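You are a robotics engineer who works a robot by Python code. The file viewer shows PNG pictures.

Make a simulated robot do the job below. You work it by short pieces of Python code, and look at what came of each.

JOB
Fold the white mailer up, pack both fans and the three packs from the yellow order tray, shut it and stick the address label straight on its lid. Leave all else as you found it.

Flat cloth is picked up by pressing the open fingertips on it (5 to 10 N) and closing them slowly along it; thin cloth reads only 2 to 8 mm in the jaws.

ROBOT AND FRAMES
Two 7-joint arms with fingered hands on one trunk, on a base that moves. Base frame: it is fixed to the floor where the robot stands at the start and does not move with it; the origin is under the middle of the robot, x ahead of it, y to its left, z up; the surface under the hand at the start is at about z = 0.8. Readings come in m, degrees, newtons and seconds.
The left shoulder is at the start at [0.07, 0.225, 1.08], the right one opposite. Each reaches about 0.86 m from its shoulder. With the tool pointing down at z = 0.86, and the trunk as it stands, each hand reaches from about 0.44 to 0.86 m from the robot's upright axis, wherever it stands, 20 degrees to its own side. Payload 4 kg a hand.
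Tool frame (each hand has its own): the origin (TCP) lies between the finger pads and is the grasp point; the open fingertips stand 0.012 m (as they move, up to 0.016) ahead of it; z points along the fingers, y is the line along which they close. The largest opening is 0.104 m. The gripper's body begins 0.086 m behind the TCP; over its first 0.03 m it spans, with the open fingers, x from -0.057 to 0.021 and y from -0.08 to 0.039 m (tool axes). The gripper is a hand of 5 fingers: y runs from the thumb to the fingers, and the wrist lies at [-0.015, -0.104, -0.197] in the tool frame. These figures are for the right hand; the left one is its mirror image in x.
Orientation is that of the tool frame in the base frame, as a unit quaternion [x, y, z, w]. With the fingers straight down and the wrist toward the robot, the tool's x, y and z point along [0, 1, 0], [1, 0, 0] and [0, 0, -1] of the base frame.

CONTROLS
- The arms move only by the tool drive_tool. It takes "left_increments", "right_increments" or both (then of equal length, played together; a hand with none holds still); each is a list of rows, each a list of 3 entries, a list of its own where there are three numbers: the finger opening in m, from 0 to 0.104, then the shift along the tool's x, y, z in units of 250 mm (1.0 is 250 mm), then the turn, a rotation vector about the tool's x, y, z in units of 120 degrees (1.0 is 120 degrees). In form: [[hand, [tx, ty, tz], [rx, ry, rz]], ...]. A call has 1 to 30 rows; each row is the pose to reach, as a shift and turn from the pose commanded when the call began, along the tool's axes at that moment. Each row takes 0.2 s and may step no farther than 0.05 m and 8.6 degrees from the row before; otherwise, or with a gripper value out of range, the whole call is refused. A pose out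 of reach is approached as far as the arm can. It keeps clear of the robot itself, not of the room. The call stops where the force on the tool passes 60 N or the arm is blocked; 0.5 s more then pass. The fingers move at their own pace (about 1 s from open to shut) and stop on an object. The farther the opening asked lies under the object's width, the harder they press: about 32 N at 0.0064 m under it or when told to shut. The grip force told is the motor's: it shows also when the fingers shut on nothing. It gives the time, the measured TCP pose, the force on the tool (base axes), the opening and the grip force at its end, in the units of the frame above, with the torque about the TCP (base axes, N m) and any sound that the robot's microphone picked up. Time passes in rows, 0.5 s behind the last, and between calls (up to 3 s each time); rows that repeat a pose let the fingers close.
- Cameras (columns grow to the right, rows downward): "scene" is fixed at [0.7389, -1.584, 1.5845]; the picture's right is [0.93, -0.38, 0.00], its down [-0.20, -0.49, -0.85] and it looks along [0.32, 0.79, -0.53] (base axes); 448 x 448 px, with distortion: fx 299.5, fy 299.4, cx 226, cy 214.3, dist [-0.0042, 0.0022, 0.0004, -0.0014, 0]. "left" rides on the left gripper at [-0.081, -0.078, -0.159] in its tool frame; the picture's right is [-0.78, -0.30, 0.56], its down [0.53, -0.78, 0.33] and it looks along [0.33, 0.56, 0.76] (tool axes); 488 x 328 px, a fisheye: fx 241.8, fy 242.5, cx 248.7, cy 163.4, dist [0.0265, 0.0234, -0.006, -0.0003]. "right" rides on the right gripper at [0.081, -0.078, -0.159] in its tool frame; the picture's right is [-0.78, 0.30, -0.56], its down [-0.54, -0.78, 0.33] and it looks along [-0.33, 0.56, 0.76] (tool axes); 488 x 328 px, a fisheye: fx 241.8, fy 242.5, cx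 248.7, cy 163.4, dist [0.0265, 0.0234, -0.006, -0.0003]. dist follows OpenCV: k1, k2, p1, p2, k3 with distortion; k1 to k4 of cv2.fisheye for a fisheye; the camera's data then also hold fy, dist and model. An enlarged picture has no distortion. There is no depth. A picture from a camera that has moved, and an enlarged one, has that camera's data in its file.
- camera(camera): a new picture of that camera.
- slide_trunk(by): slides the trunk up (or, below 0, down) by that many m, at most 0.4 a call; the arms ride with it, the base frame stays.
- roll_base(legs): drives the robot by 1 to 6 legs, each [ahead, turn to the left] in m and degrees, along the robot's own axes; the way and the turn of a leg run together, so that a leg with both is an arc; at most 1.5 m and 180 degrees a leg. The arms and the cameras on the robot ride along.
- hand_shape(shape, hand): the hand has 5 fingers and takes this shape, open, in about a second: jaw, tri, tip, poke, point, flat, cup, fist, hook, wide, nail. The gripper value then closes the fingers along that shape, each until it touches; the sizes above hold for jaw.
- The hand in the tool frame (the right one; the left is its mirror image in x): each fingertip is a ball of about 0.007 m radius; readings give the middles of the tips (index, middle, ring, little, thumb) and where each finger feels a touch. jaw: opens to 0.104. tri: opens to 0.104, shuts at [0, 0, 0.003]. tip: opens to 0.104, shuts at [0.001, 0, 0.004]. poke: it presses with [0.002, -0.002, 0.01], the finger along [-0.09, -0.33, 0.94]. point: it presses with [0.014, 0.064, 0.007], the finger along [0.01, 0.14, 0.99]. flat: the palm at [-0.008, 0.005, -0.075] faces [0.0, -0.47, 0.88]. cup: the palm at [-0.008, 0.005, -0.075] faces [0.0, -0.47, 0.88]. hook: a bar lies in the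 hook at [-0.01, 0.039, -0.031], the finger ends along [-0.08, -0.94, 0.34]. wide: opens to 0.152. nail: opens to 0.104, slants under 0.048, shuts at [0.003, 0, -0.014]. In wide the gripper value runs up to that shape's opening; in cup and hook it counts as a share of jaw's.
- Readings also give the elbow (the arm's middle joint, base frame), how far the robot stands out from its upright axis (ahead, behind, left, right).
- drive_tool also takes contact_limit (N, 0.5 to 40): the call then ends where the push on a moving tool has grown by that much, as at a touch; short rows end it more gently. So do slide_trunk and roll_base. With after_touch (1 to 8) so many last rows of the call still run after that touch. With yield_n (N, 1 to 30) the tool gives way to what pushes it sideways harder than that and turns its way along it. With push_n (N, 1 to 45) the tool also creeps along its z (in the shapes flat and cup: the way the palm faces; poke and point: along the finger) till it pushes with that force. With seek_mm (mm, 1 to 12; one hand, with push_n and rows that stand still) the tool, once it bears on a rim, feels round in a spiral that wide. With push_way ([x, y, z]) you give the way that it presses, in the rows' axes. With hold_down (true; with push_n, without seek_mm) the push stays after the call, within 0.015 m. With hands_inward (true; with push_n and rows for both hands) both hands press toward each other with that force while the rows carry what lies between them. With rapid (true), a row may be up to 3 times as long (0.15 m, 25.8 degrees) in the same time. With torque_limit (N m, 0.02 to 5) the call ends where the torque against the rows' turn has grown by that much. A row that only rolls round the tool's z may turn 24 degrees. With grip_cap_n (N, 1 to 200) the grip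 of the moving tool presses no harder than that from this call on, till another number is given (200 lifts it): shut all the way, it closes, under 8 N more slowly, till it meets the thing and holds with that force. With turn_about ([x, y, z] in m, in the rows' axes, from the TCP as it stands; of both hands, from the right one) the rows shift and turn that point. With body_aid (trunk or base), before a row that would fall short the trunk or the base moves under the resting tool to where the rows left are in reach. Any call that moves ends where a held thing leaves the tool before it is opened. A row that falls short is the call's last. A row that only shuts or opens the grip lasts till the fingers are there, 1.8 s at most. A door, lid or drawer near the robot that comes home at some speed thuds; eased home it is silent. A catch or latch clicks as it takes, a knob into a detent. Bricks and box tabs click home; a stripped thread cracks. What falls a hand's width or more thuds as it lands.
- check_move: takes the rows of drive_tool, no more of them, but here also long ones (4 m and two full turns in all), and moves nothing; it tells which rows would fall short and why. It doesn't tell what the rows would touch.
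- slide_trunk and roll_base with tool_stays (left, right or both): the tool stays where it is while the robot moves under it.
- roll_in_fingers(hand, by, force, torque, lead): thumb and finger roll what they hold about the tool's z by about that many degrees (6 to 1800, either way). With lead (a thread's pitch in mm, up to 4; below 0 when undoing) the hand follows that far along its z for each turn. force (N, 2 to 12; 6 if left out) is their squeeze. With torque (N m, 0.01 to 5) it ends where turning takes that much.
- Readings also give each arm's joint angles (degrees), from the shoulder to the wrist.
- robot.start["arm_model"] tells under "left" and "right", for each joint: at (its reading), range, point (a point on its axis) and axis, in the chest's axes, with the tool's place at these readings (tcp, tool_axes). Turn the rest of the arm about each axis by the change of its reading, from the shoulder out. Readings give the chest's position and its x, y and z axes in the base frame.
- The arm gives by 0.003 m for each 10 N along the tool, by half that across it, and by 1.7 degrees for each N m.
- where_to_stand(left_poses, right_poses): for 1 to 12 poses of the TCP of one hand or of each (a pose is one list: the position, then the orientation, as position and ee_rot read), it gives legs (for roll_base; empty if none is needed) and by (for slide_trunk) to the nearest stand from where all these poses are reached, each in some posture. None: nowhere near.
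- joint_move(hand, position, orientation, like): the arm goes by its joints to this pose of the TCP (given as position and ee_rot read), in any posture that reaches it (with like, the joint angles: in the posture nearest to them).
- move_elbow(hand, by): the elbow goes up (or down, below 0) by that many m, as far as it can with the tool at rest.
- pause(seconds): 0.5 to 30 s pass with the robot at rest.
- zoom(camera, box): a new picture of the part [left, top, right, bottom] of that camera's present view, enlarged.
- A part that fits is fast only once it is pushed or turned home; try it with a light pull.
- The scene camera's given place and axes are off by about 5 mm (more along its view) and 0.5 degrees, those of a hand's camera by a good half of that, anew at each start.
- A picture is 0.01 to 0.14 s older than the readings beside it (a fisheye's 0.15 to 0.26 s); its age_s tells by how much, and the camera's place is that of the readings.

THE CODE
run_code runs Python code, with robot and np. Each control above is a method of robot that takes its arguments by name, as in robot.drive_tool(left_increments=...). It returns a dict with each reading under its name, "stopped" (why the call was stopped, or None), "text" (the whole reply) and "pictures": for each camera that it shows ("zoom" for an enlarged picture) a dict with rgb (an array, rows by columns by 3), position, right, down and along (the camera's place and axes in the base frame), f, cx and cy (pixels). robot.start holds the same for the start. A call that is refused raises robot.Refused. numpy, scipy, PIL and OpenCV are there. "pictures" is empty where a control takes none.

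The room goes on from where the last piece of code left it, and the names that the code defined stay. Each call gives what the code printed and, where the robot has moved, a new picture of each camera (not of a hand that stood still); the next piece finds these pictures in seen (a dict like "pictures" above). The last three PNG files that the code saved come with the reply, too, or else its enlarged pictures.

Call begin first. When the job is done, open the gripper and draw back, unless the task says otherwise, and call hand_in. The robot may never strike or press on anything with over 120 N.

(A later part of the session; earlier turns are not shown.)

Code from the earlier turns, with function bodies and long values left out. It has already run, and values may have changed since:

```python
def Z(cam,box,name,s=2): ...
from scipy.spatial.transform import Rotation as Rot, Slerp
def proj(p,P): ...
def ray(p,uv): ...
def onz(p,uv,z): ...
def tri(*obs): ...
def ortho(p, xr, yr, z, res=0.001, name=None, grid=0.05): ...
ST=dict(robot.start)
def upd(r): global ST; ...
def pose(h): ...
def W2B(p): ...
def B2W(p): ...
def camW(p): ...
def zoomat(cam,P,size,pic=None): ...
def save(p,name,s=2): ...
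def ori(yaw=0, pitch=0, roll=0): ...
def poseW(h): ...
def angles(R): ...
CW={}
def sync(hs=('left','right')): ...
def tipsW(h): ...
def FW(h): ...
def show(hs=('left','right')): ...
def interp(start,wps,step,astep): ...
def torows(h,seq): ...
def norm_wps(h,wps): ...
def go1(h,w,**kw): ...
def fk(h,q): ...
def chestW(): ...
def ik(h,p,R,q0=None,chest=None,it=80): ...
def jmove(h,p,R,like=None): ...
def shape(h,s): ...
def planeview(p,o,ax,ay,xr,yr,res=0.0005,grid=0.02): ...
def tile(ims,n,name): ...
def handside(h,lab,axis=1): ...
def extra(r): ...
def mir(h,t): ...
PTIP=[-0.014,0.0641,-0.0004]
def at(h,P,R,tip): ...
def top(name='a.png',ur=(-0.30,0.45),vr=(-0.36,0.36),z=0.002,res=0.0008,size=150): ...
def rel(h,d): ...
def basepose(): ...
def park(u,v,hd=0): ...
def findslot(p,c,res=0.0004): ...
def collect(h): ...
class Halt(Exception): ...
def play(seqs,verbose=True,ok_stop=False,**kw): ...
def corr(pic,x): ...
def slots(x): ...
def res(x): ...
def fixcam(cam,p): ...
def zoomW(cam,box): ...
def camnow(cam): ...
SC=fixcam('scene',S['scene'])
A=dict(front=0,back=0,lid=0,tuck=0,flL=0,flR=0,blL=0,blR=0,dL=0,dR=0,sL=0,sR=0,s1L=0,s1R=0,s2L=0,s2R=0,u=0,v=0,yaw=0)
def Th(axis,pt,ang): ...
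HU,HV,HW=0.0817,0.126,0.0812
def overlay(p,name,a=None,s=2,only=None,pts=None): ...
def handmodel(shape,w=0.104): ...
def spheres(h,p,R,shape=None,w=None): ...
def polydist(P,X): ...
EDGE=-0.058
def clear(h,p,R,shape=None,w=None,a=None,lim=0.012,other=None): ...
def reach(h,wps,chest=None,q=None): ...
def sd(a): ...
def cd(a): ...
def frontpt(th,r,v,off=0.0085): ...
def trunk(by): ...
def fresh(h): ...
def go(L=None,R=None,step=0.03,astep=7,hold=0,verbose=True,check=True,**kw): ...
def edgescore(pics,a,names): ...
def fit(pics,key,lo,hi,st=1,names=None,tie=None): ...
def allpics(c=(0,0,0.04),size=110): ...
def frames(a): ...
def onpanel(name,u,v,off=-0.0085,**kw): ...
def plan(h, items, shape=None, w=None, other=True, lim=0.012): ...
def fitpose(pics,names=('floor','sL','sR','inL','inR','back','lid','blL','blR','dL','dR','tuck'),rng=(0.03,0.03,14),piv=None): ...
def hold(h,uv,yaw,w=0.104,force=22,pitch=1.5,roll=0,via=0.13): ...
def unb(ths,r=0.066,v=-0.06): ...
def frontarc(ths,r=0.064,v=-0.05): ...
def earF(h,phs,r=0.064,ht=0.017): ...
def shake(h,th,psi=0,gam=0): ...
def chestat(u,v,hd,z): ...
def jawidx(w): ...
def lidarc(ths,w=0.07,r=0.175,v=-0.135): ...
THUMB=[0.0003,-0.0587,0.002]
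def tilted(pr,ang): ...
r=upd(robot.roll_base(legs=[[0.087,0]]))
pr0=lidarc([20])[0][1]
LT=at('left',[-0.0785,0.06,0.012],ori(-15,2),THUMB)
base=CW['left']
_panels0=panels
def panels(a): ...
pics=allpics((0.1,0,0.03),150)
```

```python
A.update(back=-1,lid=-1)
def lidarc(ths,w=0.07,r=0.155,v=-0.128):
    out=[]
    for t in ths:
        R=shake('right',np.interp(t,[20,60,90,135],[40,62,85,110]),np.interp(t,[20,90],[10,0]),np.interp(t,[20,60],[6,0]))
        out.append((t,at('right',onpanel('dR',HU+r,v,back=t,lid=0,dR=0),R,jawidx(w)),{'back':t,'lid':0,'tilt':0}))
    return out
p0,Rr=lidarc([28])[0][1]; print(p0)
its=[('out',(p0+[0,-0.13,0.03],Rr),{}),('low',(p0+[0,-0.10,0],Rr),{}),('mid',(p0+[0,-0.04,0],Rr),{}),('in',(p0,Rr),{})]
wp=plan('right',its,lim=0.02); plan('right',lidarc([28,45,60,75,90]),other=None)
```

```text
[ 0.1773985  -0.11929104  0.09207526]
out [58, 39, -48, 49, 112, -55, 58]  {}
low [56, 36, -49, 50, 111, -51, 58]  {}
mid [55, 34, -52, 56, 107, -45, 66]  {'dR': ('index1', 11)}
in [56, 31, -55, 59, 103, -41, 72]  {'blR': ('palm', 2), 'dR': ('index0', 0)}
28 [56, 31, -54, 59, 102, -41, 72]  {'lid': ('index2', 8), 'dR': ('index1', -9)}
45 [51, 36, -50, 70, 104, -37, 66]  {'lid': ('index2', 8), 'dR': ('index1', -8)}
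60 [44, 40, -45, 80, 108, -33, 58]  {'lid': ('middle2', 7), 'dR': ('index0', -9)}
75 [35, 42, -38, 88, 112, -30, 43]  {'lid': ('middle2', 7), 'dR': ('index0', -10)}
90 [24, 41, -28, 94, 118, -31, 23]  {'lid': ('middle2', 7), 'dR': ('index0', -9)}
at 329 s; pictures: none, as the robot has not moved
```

```python
WJ=0.032
def lidarc(ths,w=WJ,r=0.16,v=-0.138):
    out=[]
    for t in ths:
        R=shake('right',np.interp(t,[20,60,90,135],[28,66,92,125]),np.interp(t,[20,90],[0,-4]),np.interp(t,[20,60],[-3,0]))
        out.append((t,at('right',onpanel('dR',HU+r,v,back=t,lid=0,dR=0),R,jawidx(w)),{'back':t,'lid':0,'tilt':0}))
    return out
p0,Rr=lidarc([31])[0][1]; print(p0)
its=[('out',(p0+[0,-0.13,0.03],Rr),{}),('low',(p0+[0,-0.10,0],Rr),{}),('mid',(p0+[0,-0.04,0],Rr),{}),('in',(p0,Rr),{})]
wp=plan('right',its,w=WJ,lim=0.02); plan('right',lidarc([31,45,60,75,90,110,135]),w=WJ,other=None)
```

```text
[ 0.1925434  -0.1374146   0.09005854]
out [68, 28, -46, 18, 117, -77, 43] 0.023 {}
low [65, 25, -45, 18, 117, -73, 41] 0.021 {}
mid [71, 14, -45, 2, 116, -73, 35] 0.005 {'dR': ('index2', 10)}
in [71, 11, -45, 2, 116, -70, 36] 0.002 {'dR': ('index2', 10)}
31 [66, 17, -48, 18, 117, -66, 44]  {'dR': ('index2', 1)}
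45 [55, 28, -45, 48, 117, -54, 46]  {'dR': ('index2', 1)}
60 [47, 34, -40, 65, 118, -46, 37]  {'dR': ('index2', 1)}
75 [38, 36, -33, 75, 121, -42, 24]  {'dR': ('index2', 1)}
90 [28, 35, -24, 82, 126, -42, 7]  {'dR': ('index2', 1)}
110 [15, 31, -14, 88, 131, -46, -14]  {'dR': ('middle2', 0)}
135 [6, 22, -5, 85, 135, -61, -41]  {'dR': ('little2', -5), 'inR': ('flange', 6)}
at 329 s; pictures: none, as the robot has not moved
```

```python
def lidarc(ths,w=WJ,v=-0.136):
    out=[]
    for t in ths:
        R=shake('right',np.interp(t,[30,60,90,135],[43,68,92,118]),np.interp(t,[30,60,90],[7,0,-4]),np.interp(t,[30,60,100,135],[0,0,0,8]))
        r=np.interp(t,[30,70],[0.147,0.16])
        out.append((t,at('right',onpanel('dR',HU+r,v,back=t,lid=0,dR=0),R,jawidx(w)),{'back':t,'lid':0,'tilt':0}))
    return out
p0,Rr=lidarc([32])[0][1]; print(p0)
its=[('out',(p0+[-0.025,-0.11,0.03],Rr),{}),('low',(p0+[-0.02,-0.085,-0.006],Rr),{}),('mid',(p0+[-0.005,-0.04,-0.003],Rr),{}),('in',(p0,Rr),{})]
wp=plan('right',its,w=WJ,lim=0.02); plan('right',lidarc([32,45,60,75,90,110,135]),w=WJ,other=None)
go(R=[wp[0]+(WJ,)],hold=2); sync('right')
go(R=wp[1:],step=0.012,hold=2); print(tipsW('right').round(3))
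pics=allpics((0.1,0,0.03),150); overlay(pics[2],'b.png')
```

```text
[ 0.17900229 -0.13225717  0.08397408]
out [53, 40, -45, 53, 118, -55, 54]  {}
low [51, 36, -46, 49, 118, -53, 51]  {'table': ('little0', 19)}
mid [54, 31, -48, 49, 115, -49, 54]  {'dR': ('index2', 12)}
in [54, 29, -50, 51, 113, -46, 58]  {'lid': ('thumb2', 19), 'blR': ('palm', 17), 'dR': ('index0', 8)}
32 [54, 28, -49, 51, 111, -46, 58]  {'dR': ('index0', -1)}
45 [50, 32, -45, 59, 113, -43, 50]  {'dR': ('index0', 0)}
60 [44, 34, -39, 68, 116, -42, 37]  {'dR': ('index1', 1)}
75 [36, 36, -32, 77, 120, -40, 24]  {'dR': ('index2', 1)}
90 [27, 35, -24, 83, 125, -42, 7]  {'dR': ('index2', 1)}
110 [16, 34, -16, 91, 128, -43, -8]  {'dR': ('little2', -2)}
135 [5, 30, -9, 94, 129, -51, -30]  {'dR': ('ring2', -7)}
R p [ 0.1534 -0.2405  0.1143] ypr [-96.5 -89.9  44.8] F [ 0.6 -0.1  0.8] w 0.0323 gf 0.1 jaw q [53, 41, -46, 54, 118, -54, 55] err [-0.6  1.8  0.3]
R p [ 0.1773 -0.1339  0.0847] ypr [-96.6 -90.   44.7] F [0.2 1.1 0.2] w 0.0325 gf 0.1 jaw q [54, 29, -51, 51, 113, -45, 58] err [-1.7 -1.6  0.7]
[[ 0.198 -0.132  0.072]
 [ 0.186 -0.131  0.06 ]
 [ 0.174 -0.134  0.049]
 [ 0.164 -0.145  0.037]
 [ 0.161 -0.129  0.101]]
at 338 s; pictures: scene, right, b.png
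```

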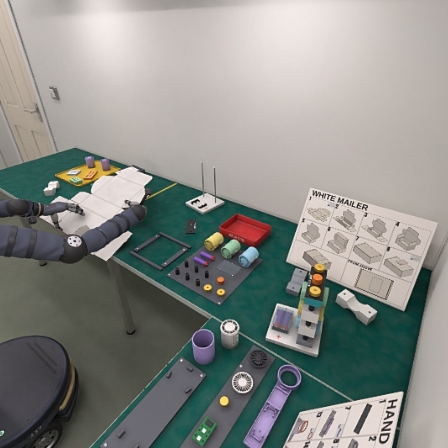

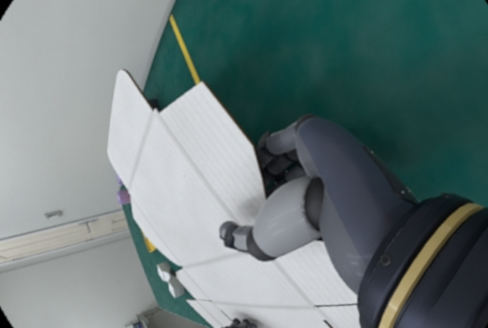

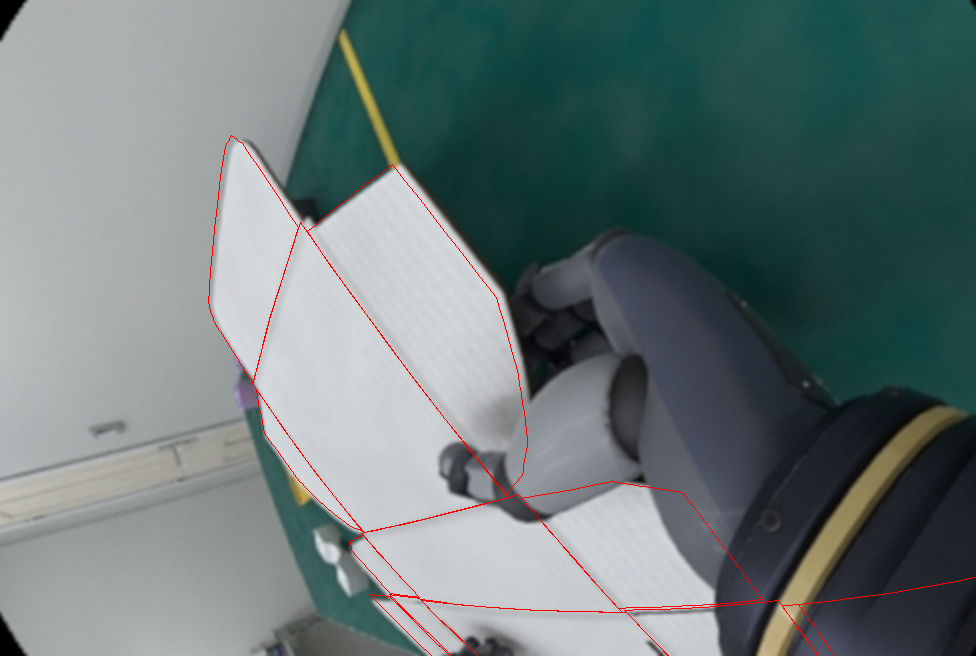

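```python
seq=[tilted((base[0]+[0,0,dz],base[1]),t) for t,dz in((18,-0.0075),(14,-0.007),(10,-0.0065),(6,-0.006),(2,-0.0055),(-1.5,-0.005))]
go(L=seq,step=0.003,astep=2,hold=3); print(tipsW('left').round(4)); show('right'); print(ST.get('right_touch'))
pics=allpics((0.1,0,0.03),150); A.update(tilt=0,back=28,lid=0)
fitpose(pics,names=('floor','sL','sR','inL','inR','front'),rng=(0.006,0.006,2))
fit(pics,'tilt',0,10,1,names=['floor','sR','inR','sL','inL']); fit(pics,'back',5,40,1,names=['back','blL','blR']); fit(pics,'lid',-15,25,1,names=['lid','dL','tuck']); fit(pics,'dR',-5,30)
overlay(pics[0],'a.png'); overlay(pics[1],'b.png')
```

```text
touch left [None, [0.0078, 0.0614, 0.0106], None, None, None]
L p [-0.022   0.0435  0.0155] ypr [-14.9   1.3  -0.4] F [-1.9 -0.1  5.8] w 0.0949 gf 0.0 jaw q [44, 26, -59, 108, 24, -80, 48] err [-0.3 -1.1  3.4]
[[ 0.0331  0.0229  0.0144]
 [ 0.038   0.0389  0.0127]
 [ 0.0435  0.054   0.016 ]
 [ 0.0442  0.0704  0.0359]
 [-0.0786  0.0584  0.0136]]
R p [ 0.1783 -0.1359  0.0819] ypr [-96.6 -90.   44.7] F [-0.7  0.2 -2.3] w 0.0318 gf 0.1 jaw q [54, 29, -51, 51, 113, -45, 58] err [-0.7 -3.6 -2.1]
[[0.0076, 0.0171, 0.0043], None, None, None, None]
[(-2626, array([-0.0099,  0.0089,  0.1524])), (-2622, array([-0.01  ,  0.0092,  0.13  ])), (-2616, array([-0.0102,  0.0092,  0.1183]))]
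tilt [(1.0, 2178)] med 1943
back [(23.0, 1373), (29.0, 1232)] med 1032
lid [(8.0, 2963), (23.0, 1140), (-3.0, 999)] med 1121
dR [(8.0, 477), (13.0, 366), (15.0, 365)] med 338
at 346 s; pictures: scene, left, a.png, b.png
```

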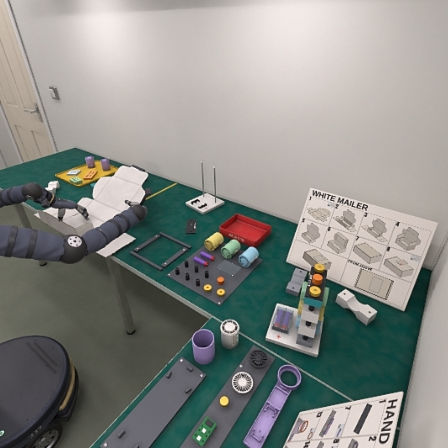

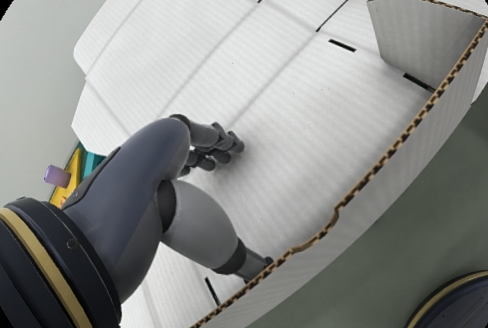

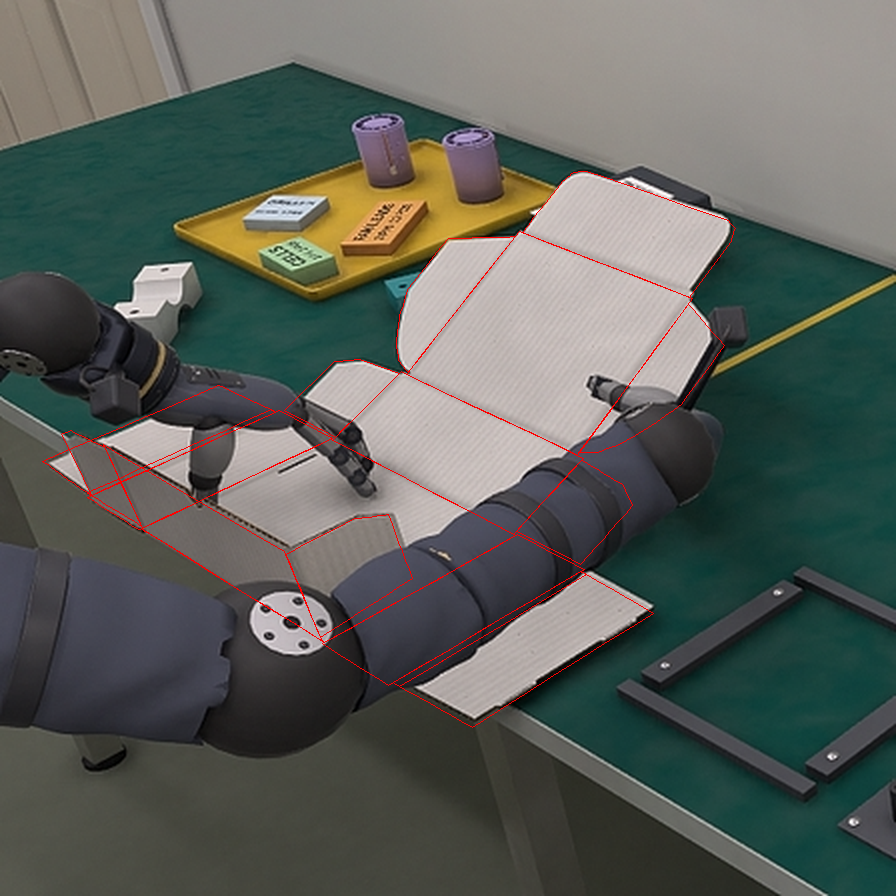

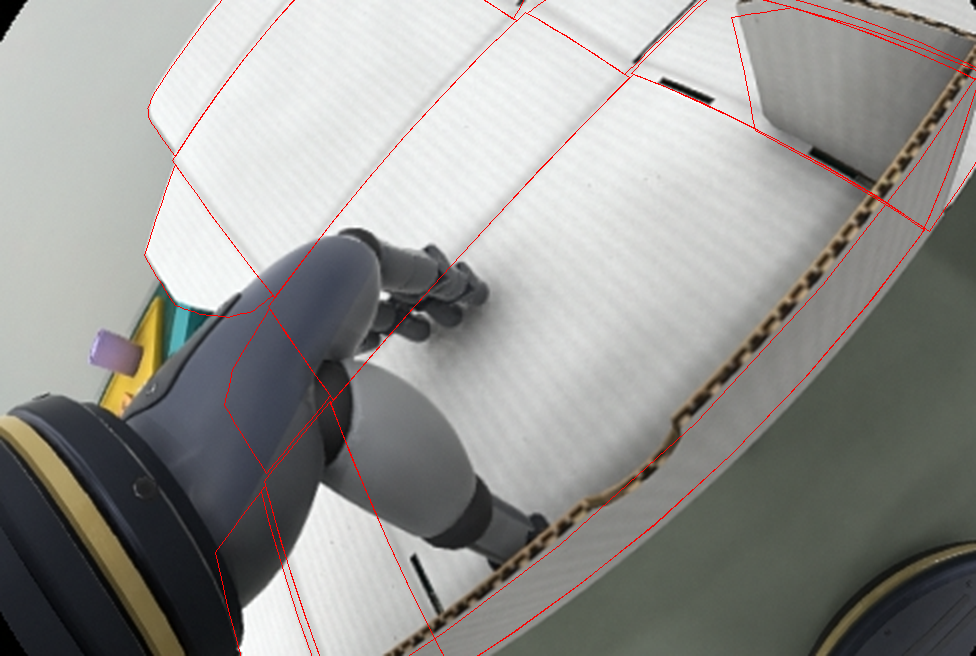

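```python
MID=[0.0108,0.0595,0.004]
p,R=CW['left']; c=p+R.apply(MID)
go(L=[(c+[-0.002*k,-0.003*k,0]-ori(y,-1).apply(MID),ori(y,-1)) for k,y in enumerate((-15,-25,-35,-45),0)],step=0.006,astep=4,hold=1)
p,R=CW['left']; c=p+R.apply(MID)
go(L=[(c-ori(-45,0.5).apply(MID),ori(-45,0.5))],hold=1,verbose=False)
go(L=(None,),hold=6,push_n=24,hold_down=True); print(tipsW('left').round(3))
A.update(tilt=0)
for th in(70,85,95): print(th,clear('left',*poseW('left'),a=dict(A,back=th,lid=8)))
go(R=[x[1] for x in lidarc([38,45,52,60])],step=0.012,hold=3)
pics=allpics((0.05,0,0.1),150)
fitpose(pics,names=('floor','sL','sR','inL','inR','front'),rng=(0.006,0.006,2))
fit(pics,'back',30,70,1,names=['back','blL','blR']); fit(pics,'lid',-15,35,1,names=['lid','dL','tuck']); fit(pics,'dR',-5,30)
overlay(pics[0],'a.png'); overlay(pics[1],'b.png')
```

```text
touch left [None, [0.0108, 0.0607, 0.0112], None, None, None]
L p [-0.0149  0.0641  0.0162] ypr [-45.1  -0.2   0.1] F [0.2 1.1 3.4] w 0.0948 gf 0.0 jaw q [48, 34, -59, 102, 50, -64, 12] err [ 2.1 -0.9  2.6]
  touch left [None, [0.0097, 0.061, 0.012], None, None, [-0.0027, -0.0657, 0.0065]]
L p [-0.0159  0.0634  0.0116] ypr [-44.7   2.3   0.3] F [-3.3  4.  25.1] w 0.0941 gf 0.2 jaw q [46, 34, -58, 103, 49, -62, 12] err [0. 0. 0.]
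[[ 0.022  0.018  0.011]
 [ 0.033  0.03   0.01 ]
 [ 0.046  0.04   0.013]
 [ 0.055  0.054  0.033]
 [-0.059  0.107  0.009]]
70 {'floor': ('thumb2', -2), 'table': ('thumb2', -1)}
85 {'floor': ('thumb2', -2), 'table': ('thumb2', -1)}
95 {'floor': ('thumb2', -2), 'back': ('little2', 7), 'table': ('thumb2', -1)}
  touch right [[0.0066, 0.0182, 0.0035], None, None, None, None]
R p [ 0.1324 -0.1323  0.137 ] ypr [-89.9 -89.7  68.1] F [ 1.6  0.8 -1. ] w 0.0321 gf 0.1 jaw q [45, 34, -40, 68, 116, -41, 37] err [-1.9 -2.2  1.6]
[(-3499, array([-0.0187,  0.0068, -3.8946])), (-3395, array([-0.0187,  0.009 , -3.8362])), (-3390, array([-0.0185,  0.0095, -3.863 ]))]
back [(51.0, 1503), (68.0, 1105)] med 1131
lid [(8.0, 2286), (-2.0, 1338), (0.0, 1329)] med 1125
dR [(-3.0, 538), (6.0, 425), (12.0, 377)] med 367
at 358 s; pictures: scene, right, left, a.png, b.png
```

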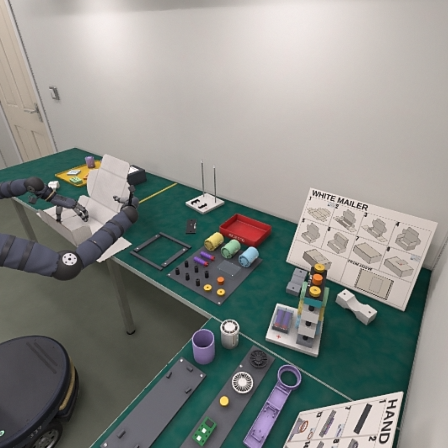

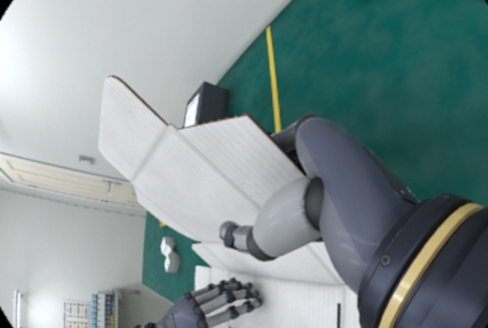

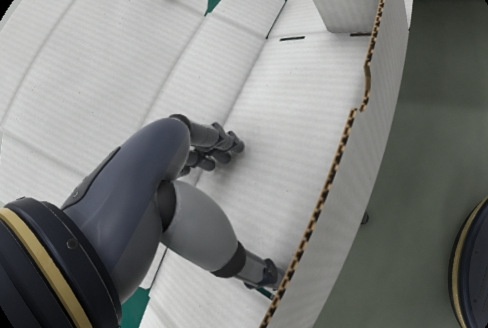

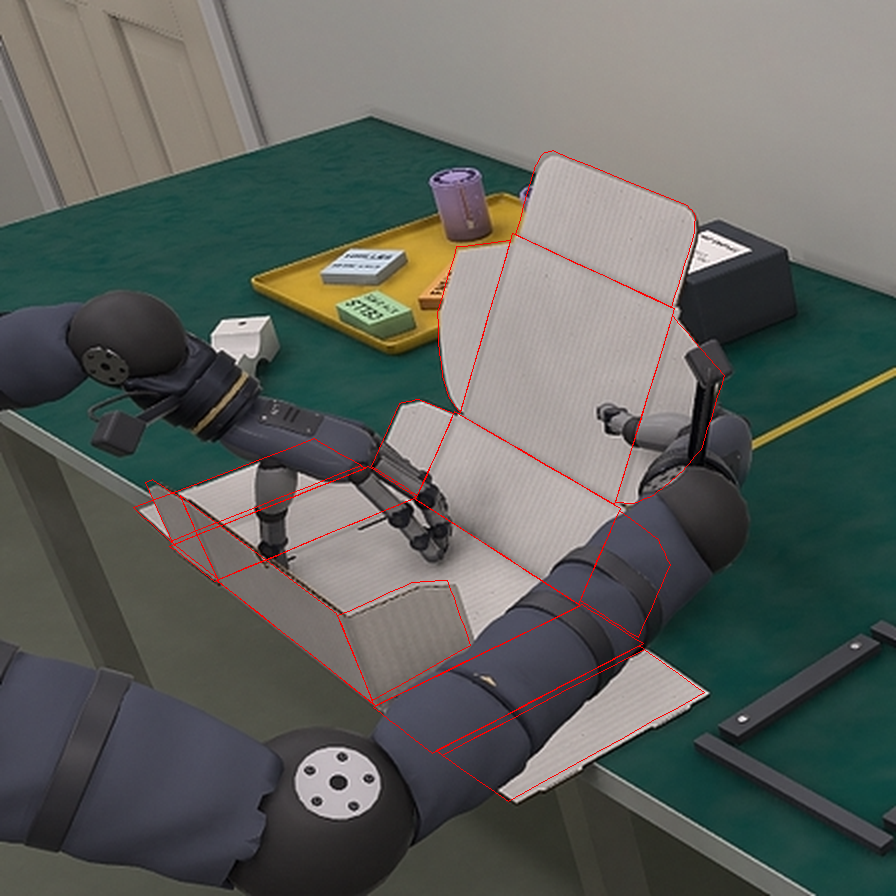

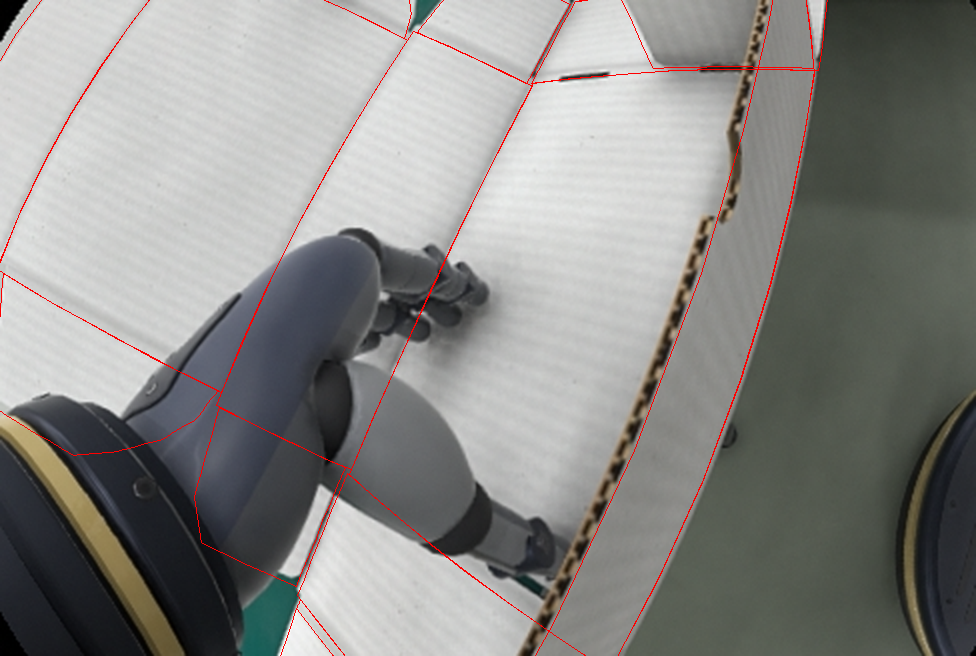

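```python
A['dR']=5
for th in(75,85,90): print(th,clear('left',*poseW('left'),a=dict(A,back=th,lid=8)))
def lidarc(ths,w=WJ,v=-0.136):
    out=[]
    for t in ths:
        R=Rot.from_euler('z',A['yaw'],degrees=True)*shake('right',np.interp(t,[30,60,90,135],[43,68,94,126]),np.interp(t,[30,60,90],[7,0,-2]),np.interp(t,[30,60,100,135],[0,0,0,8]))
        r=np.interp(t,[30,70],[0.147,0.16])
        out.append((t,at('right',onpanel('dR',HU+r,v,back=t,lid=0,dR=0),R,jawidx(w)),{'back':t,'lid':0,'tilt':0}))
    return out
sync('right')
go(R=[x[1] for x in lidarc([62,70,78,84,90])],step=0.012,hold=3)
pics=allpics((0.05,0,0.1),150)
fit(pics,'back',60,100,1,names=['back','blL','blR']); fit(pics,'lid',-15,35,1,names=['lid','dL','tuck'])
overlay(pics[0],'a.png')
go(R=[x[1] for x in lidarc([84,76,68,60,52])],step=0.015,hold=3)
pics=allpics((0.05,0,0.1),150)
fit(pics,'back',30,80,1,names=['back','blL','blR']); fit(pics,'lid',-15,35,1,names=['lid','dL','tuck'])
overlay(pics[0],'b.png')
```

```text
75 {'floor': ('thumb2', 0), 'table': ('thumb2', 1)}
85 {'floor': ('thumb2', 0), 'back': ('little2', 7), 'table': ('thumb2', 1)}
90 {'floor': ('thumb2', 0), 'back': ('little2', 4), 'table': ('thumb2', 1)}
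  touch right [[0.0054, 0.0173, 0.0042], None, None, None, None]
R p [ 0.0398 -0.137   0.1541] ypr [90.1 91.8 85.9] F [ 0.4 -0.3 -0.1] w 0.0329 gf 0.0 jaw q [21, 36, -21, 91, 122, -33, 8] err [0.4 0.8 0.9]
back [(88.0, 1354), (96.0, 1030), (73.0, 939)] med 1010
lid [(4.0, 1815), (18.0, 1071), (28.0, 961)] med 888
R p [ 0.1335 -0.1395  0.1212] ypr [-95.7 -90.1  61.4] F [-0.5 -0.6  0.5] w 0.0323 gf 0.1 jaw q [45, 38, -46, 72, 113, -34, 50] err [ 1.9  3.  -1.6]
back [(54.0, 1472), (67.0, 1116), (77.0, 1082)] med 1099
lid [(0.0, 2554), (-9.0, 1122), (-11.0, 1101)] med 1018
at 372 s; pictures: scene, right, a.png, b.png
```

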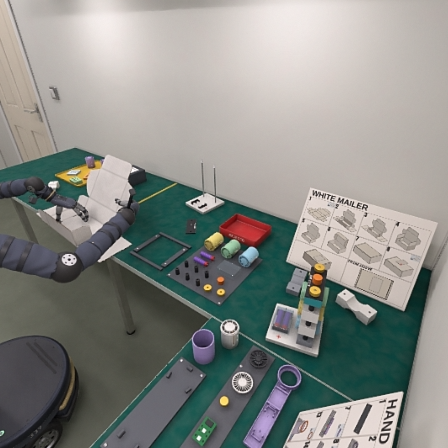

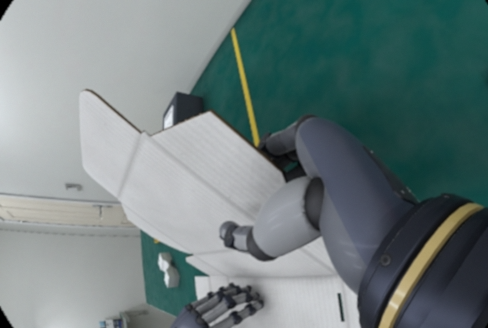

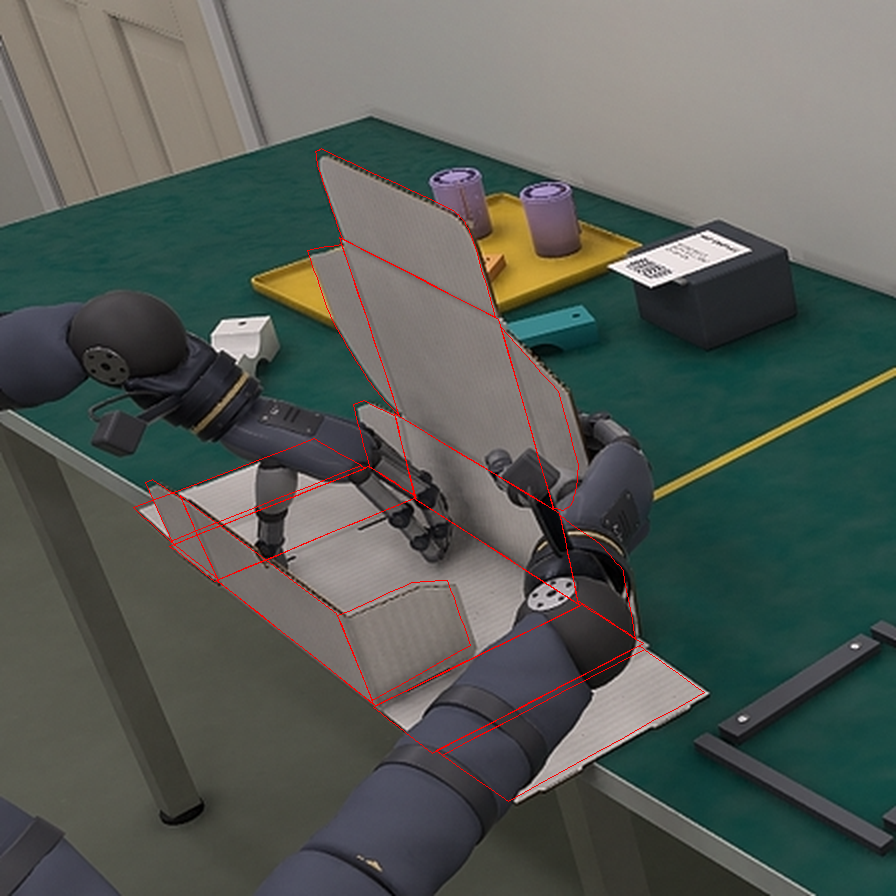

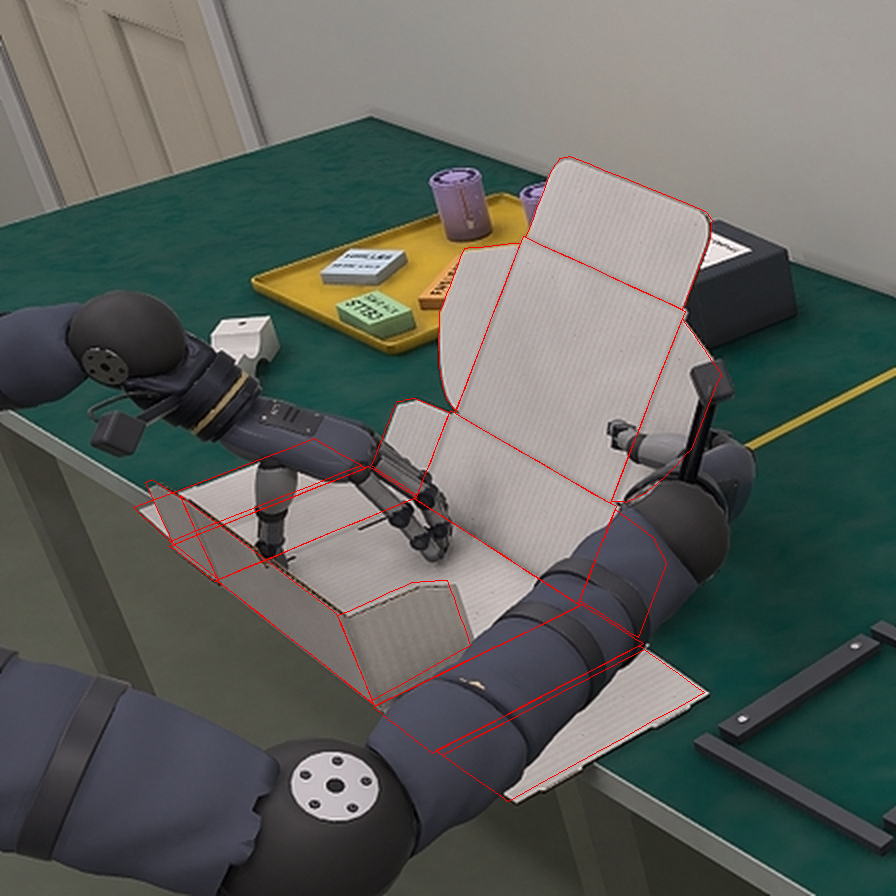

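```python
HP=([0.004,0.258,0.014],ori(-42,1.5))
print(reach('left',[HP]))
for th in(90,110,125,132): print(th,clear('left',*HP,'jaw',0.066,a=dict(A,back=th,lid=6),lim=0.025))
go(L=[rel('left',[0,0,0.03])],step=0.01,hold=1); sync('left')
go(L=[([-0.015,0.07,0.11],ori(-45,0)),([0.0,0.258,0.11],HP[1],0.066)],hold=1,verbose=False); sync('left')
hold('left',(0.004,0.258),-42,w=0.066,force=20,via=0.08)
pics=allpics((0.05,0,0.1),150)
fitpose(pics,names=('floor','sL','sR','inL','inR','front','back','lid'),rng=(0.004,0.004,1))
plan('right',lidarc([60,90,105,118,128]),w=WJ)
overlay(pics[0],'a.png'); overlay(pics[1],'b.png')
```

```text
[([44, 56, -52, 96, 74, -53, -13], 0.0)]
90 {'sL': ('index2', 11), 'spL': ('index2', 6), 'inL': ('thumb2', 1), 'table': ('thumb2', 3)}
110 {'blL': ('middle0', 20), 'sL': ('index2', 11), 'spL': ('index2', 6), 'inL': ('thumb2', 1), 'table': ('thumb2', 3)}
125 {'blL': ('middle0', 18), 'sL': ('index2', 11), 'spL': ('index2', 6), 'inL': ('thumb2', 1), 'table': ('thumb2', 3)}
132 {'blL': ('index0', 17), 'sL': ('index2', 11), 'spL': ('index2', 6), 'inL': ('thumb2', 1), 'table': ('thumb2', 3)}
L p [-0.0172  0.0643  0.0283] ypr [-44.9   0.6  -0.3] F [ 0.3 -0.6  0. ] w 0.1 gf 0.1 jaw q [48, 34, -58, 104, 51, -65, 12] err [ -1.3   0.9 -13.3]
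  touch left [None, None, None, None, [-0.0041, -0.0474, 0.0109]]
L p [0.0044 0.2606 0.0155] ypr [-41.7   0.8   0.4] F [-1.  -1.1 19.5] w 0.0664 gf 0.2 jaw q [41, 54, -46, 96, 72, -56, -14] err [0. 0. 0.]
[[0.03, 0.23, 0.011], [0.041, 0.242, 0.011], [0.052, 0.253, 0.016], [0.066, 0.264, 0.028], [-0.027, 0.288, 0.012]]
[(-4933, array([-1.9500e-02,  2.8000e-03, -3.8225e+00])), (-4921, array([-1.970e-02,  2.600e-03, -3.886e+00])), (-4870, array([-1.9600e-02,  3.7000e-03, -3.7963e+00]))]
60 [41, 40, -41, 76, 116, -34, 42]  {'dR': ('index2', 2)}
90 [21, 37, -22, 91, 124, -33, 7]  {'dR': ('index2', 2)}
105 [11, 33, -14, 96, 126, -37, -9]  {'dR': ('middle2', 2)}
118 [5, 30, -9, 98, 127, -42, -22]  {'dR': ('middle2', 1)}
128 [2, 27, -5, 98, 128, -47, -32]  {'dR': ('ring2', 0)}
at 382 s; pictures: scene, left, a.png, b.png
```

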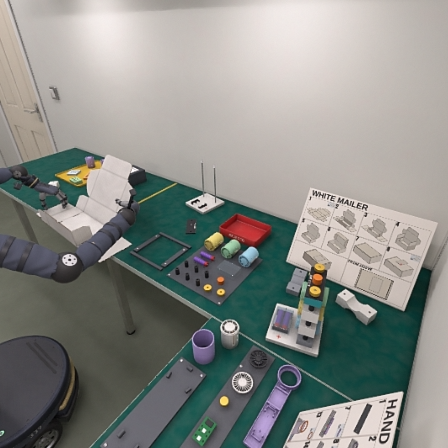

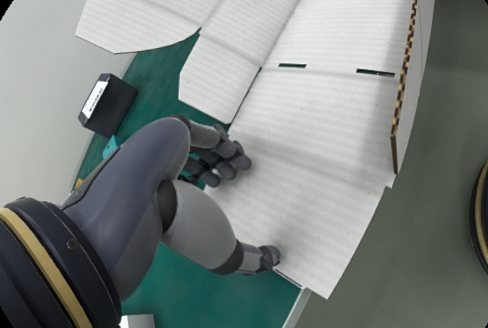

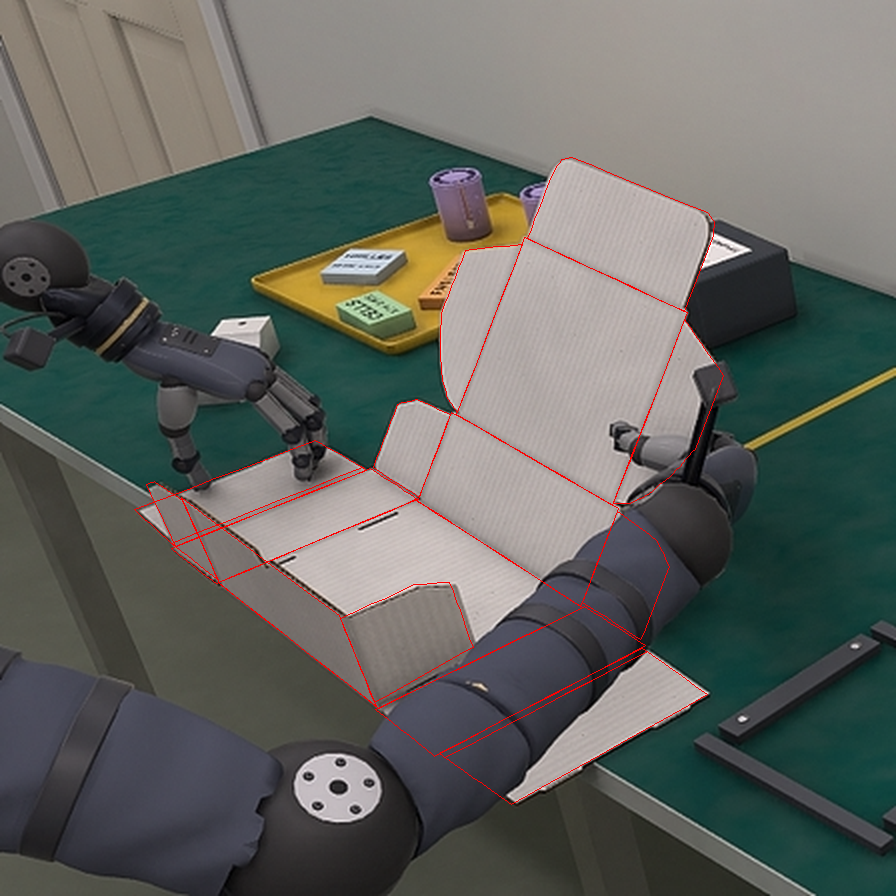

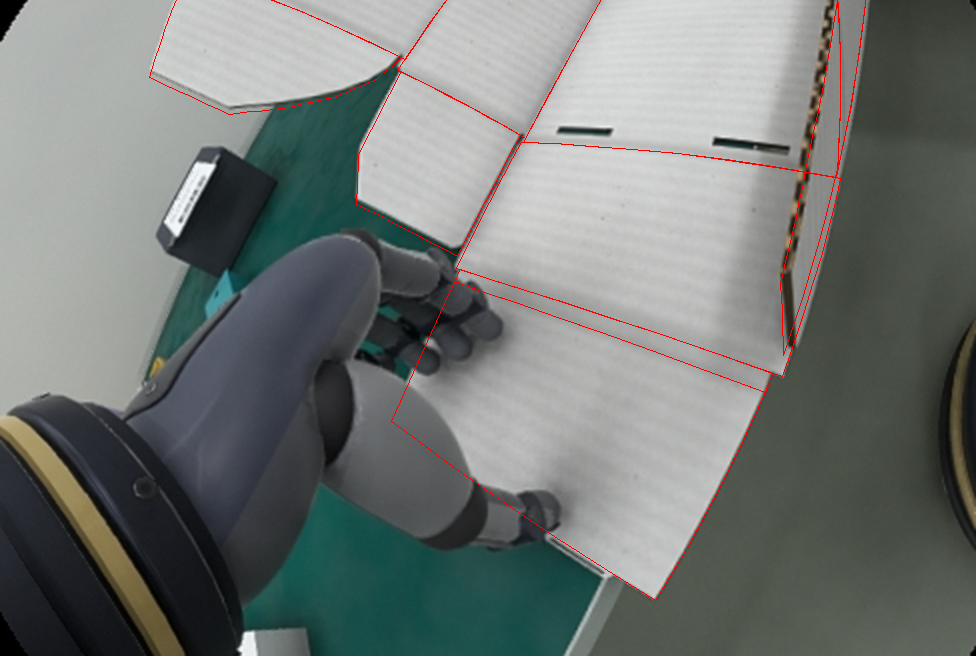

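```python
p,R=CW['left']
go(L=[(p,ori(-41.7,-3))],hold=6,push_n=20,hold_down=True)
go(R=[x[1] for x in lidarc([58,66,74,82,90,98,106,114,120,126])],step=0.012,hold=4)
pics=allpics((0.0,0,0.1),150)
fitpose(pics,names=('floor','sL','sR','inL','inR','front'),rng=(0.004,0.004,1))
fit(pics,'back',100,140,1,names=['back','blL','blR','lid','dL']); fit(pics,'lid',-15,35,1,names=['lid','dL','tuck'])
overlay(pics[0],'a.png')
go(R=[x[1] for x in lidarc([118,110,102,94,86,80])],step=0.012,hold=4)
pics=allpics((0.05,0,0.1),150); A['lid']=0
fit(pics,'back',70,110,1,names=['back','blL','blR']); fit(pics,'lid',-15,35,1,names=['lid','dL','tuck'])
overlay(pics[0],'b.png'); overlay(pics[1],'c.png')
```

```text
touch left [[-0.0103, 0.0422, 0.0119], [0.0081, 0.0391, 0.012], None, None, [-0.0037, -0.0463, 0.0116]]
L p [0.0066 0.2594 0.014 ] ypr [-42.1   0.2   0.1] F [-3.6  3.3 22.4] w 0.0675 gf 0.0 jaw q [41, 54, -47, 95, 72, -57, -15] err [0. 0. 0.]
  touch right [None, [-0.0123, 0.0159, 0.0043], [-0.0274, 0.0176, 0.0012], None, None]
R p [-0.0507 -0.1362  0.1181] ypr [78.3 78.6 59.9] F [1.4 0.7 1.2] w 0.0318 gf 0.1 jaw q [3, 27, -6, 97, 128, -46, -30] err [ 0.5  1.  -1. ]
[(-3847, array([-1.9600e-02,  1.8000e-03, -3.8674e+00])), (-3846, array([-1.9600e-02,  1.8000e-03, -3.8935e+00])), (-3843, array([-1.9700e-02,  1.7000e-03, -3.8893e+00]))]
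back [(124.0, 2162), (134.0, 2009), (130.0, 1666)] med 1284
lid [(5.0, 2009), (2.0, 1417), (8.0, 1406)] med 965
R p [ 0.0668 -0.1431  0.1517] ypr [-94.2 -92.   85.1] F [0.4 0.5 0.3] w 0.032 gf 0.1 jaw q [28, 40, -29, 86, 122, -32, 20] err [ 1.6  1.1 -1.1]
back [(86.0, 1442), (82.0, 1242), (105.0, 1091)] med 1014
lid [(-1.0, 1919), (5.0, 1210), (31.0, 1128)] med 965
at 393 s; pictures: scene, right, a.png, b.png, c.png
```

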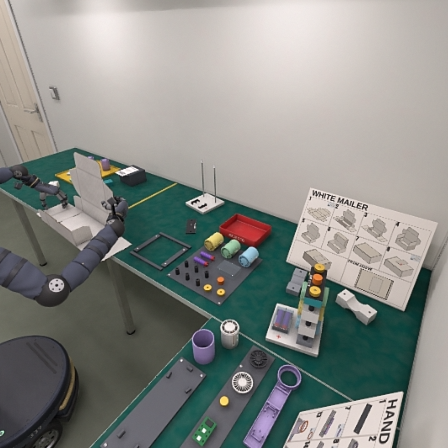

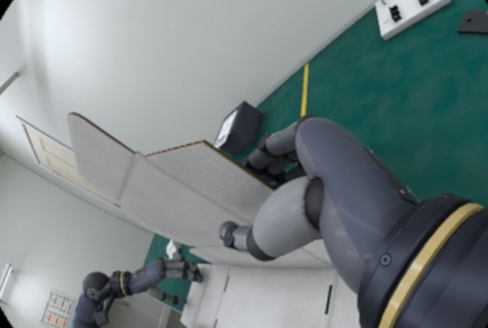

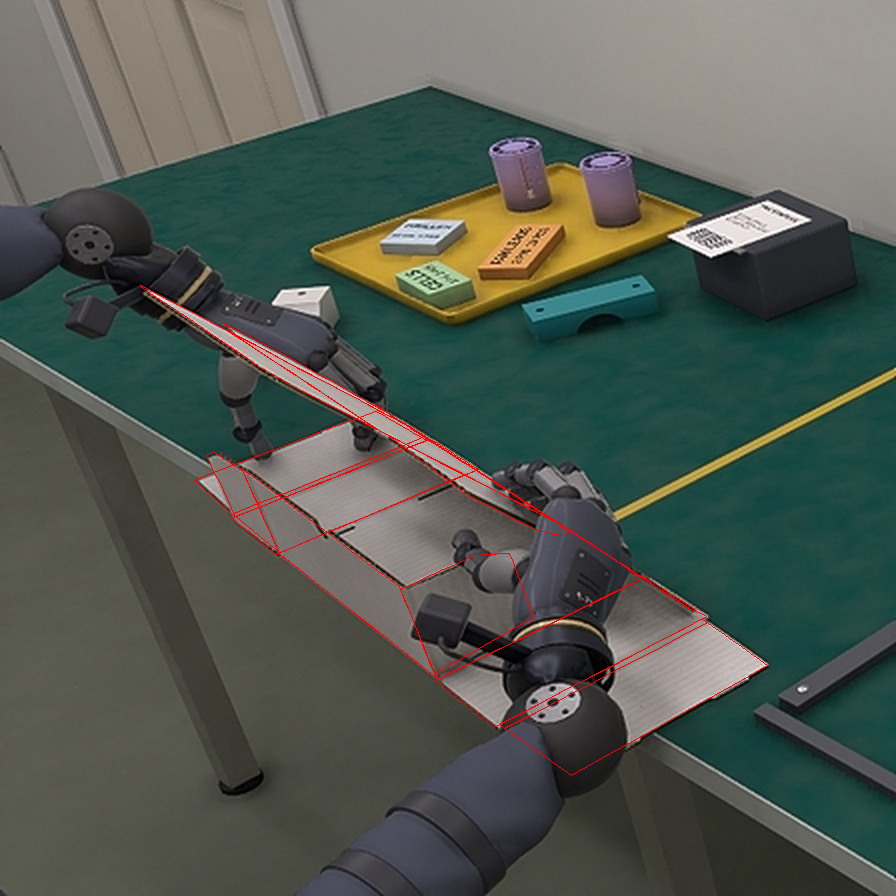

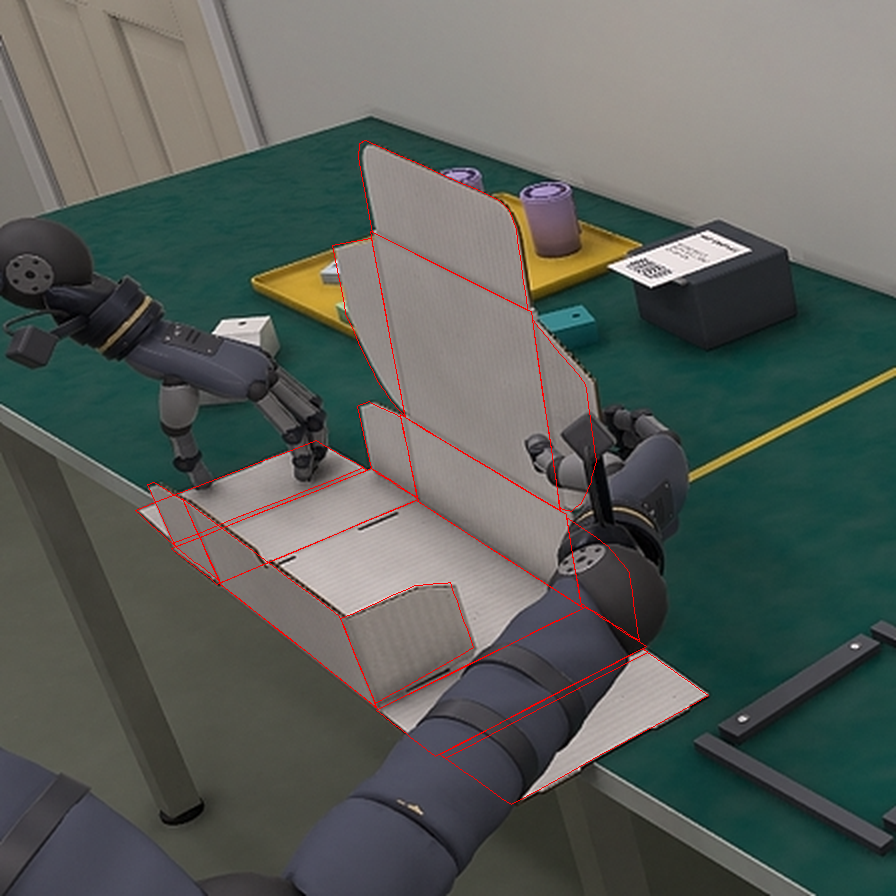

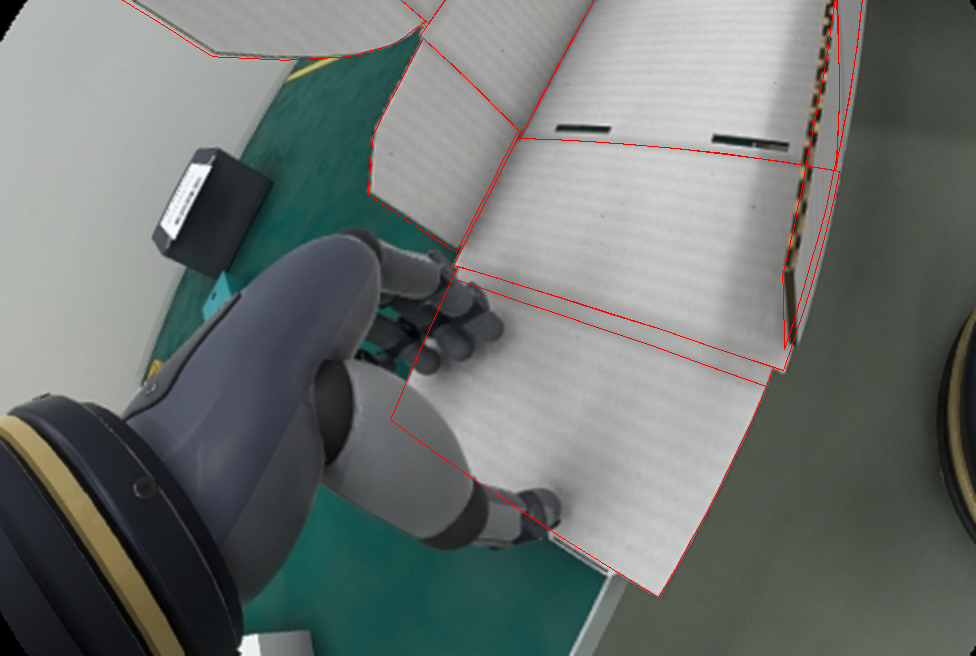

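```python
A.update(back=86,lid=0,dR=1)
p,R=CW['right']
go(R=[(p+[-0.012,-0.0,0],),(p+[-0.02,-0.11,0.01],)],step=0.015,hold=1); sync('right')
import itertools
def margin(h,pr,shape,w,a,ignore=('index2',),other=None,P=None):
    n,c,r=spheres(h,pr[0],pr[1],shape,w); P=P or panels(a); m=np.array([x not in ignore for x in n]); c=c[m]; r=r[m]; n=[x for x in n if x not in ignore]
    best=(1,'','')
    for k,Q in P.items():
        d=polydist(Q,c)-r-0.0015; i=d.argmin()
        if d[i]<best[0]: best=(d[i],k,n[i])
    d=np.where(c[:,0]>EDGE,c[:,2],np.hypot(c[:,0]-EDGE,np.maximum(c[:,2],0)))-r; i=d.argmin()
    if d[i]<best[0]: best=(d[i],'table',n[i])
    if other is not None:
        d=np.linalg.norm(c[:,None]-other[1][None],axis=2)-r[:,None]-other[2][None]-0.005
        if d.min()<best[0]: best=(d.min(),'other',n[d.min(1).argmin()])
    return best
def earBpose(h,ph,yaw,pit,roll,ht,r=0.064):
    s=1 if h=='left' else -1; n='bl'+h[0].upper()
    return at(h,onpanel(n,HU+ht,s*(.123+r),off=-0.009,**{n:ph}),ori(-s*yaw+A['yaw'],pit,-s*roll),PTIP)
for ph in(0,30,60,90,110,126):
    a={**A,'blR':ph}; P=panels(a); res_=[]
    for yaw,pit,roll,ht in itertools.product((55,65,75,85),(5,15,25),(-10,0,10),(0.02,0.035)):
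        m=margin('right',earBpose('right',ph,yaw,pit,roll,ht),'point',0.1,a,ignore=('index2','index1'),P=P); res_.append((round(m[0]*1000,1),yaw,pit,roll,ht,m[1],m[2]))
    res_.sort(reverse=True); print(ph,res_[:3],[x for x in res_ if x[4]==0.02 and x[1]<=75][:2])
```

```text
R p [ 0.0467 -0.2534  0.1615] ypr [-94.8 -92.5  85.2] F [-0.7  0.2 -0.5] w 0.032 gf 0.1 jaw q [22, 47, -18, 82, 132, -45, 13] err [ 1.5  0.8 -1.3]
0 [(np.float64(8.0), 85, 25, 10, 0.035, 'blR', 'index0'), (np.float64(7.7), 85, 25, 10, 0.02, 'blR', 'index0'), (np.float64(6.2), 85, 5, 10, 0.035, 'blR', 'index0')] [(np.float64(5.4), 75, 25, 10, 0.02, 'blR', 'index0'), (np.float64(4.0), 55, 25, -10, 0.02, 'blR', 'index0')]
30 [(np.float64(16.4), 85, 25, 10, 0.035, 'blR', 'index0'), (np.float64(13.9), 85, 15, 10, 0.035, 'blR', 'index0'), (np.float64(13.9), 75, 25, 10, 0.035, 'blR', 'index0')] [(np.float64(10.3), 75, 25, 0, 0.02, 'blR', 'index0'), (np.float64(10.3), 75, 15, 10, 0.02, 'blR', 'index0')]
60 [(np.float64(24.2), 85, 25, 10, 0.035, 'blR', 'index0'), (np.float64(22.2), 75, 25, 10, 0.035, 'blR', 'index0'), (np.float64(21.4), 85, 25, 0, 0.035, 'blR', 'index0')] [(np.float64(18.1), 75, 15, 10, 0.02, 'blR', 'index0'), (np.float64(16.4), 75, 25, -10, 0.02, 'blR', 'index0')]
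90 [(np.float64(27.3), 75, 25, 10, 0.035, 'blR', 'index0'), (np.float64(27.1), 85, 25, 10, 0.035, 'blR', 'index0'), (np.float64(26.7), 65, 25, 10, 0.035, 'blR', 'index0')] [(np.float64(21.8), 75, 15, 10, 0.02, 'blR', 'index0'), (np.float64(21.7), 65, 15, 10, 0.02, 'blR', 'index0')]
110 [(np.float64(23.5), 85, 25, 10, 0.035, 'dR', 'palm'), (np.float64(21.7), 85, 25, 0, 0.035, 'flR', 'index0'), (np.float64(20.8), 75, 25, 10, 0.035, 'flR', 'thumb2')] [(np.float64(19.1), 75, 15, 10, 0.02, 'flR', 'thumb2'), (np.float64(15.8), 75, 25, 0, 0.02, 'flR', 'index0')]
126 [(np.float64(15.9), 85, 25, 0, 0.02, 'sR', 'curl1_1'), (np.float64(15.0), 85, 25, -10, 0.02, 'flR', 'index0'), (np.float64(14.0), 75, 25, 10, 0.035, 'flR', 'thumb2')] [(np.float64(13.4), 75, 15, 10, 0.02, 'flR', 'thumb2'), (np.float64(12.2), 75, 25, 10, 0.02, 'sR', 'curl1_1')]
at 395 s; pictures: scene, right
```

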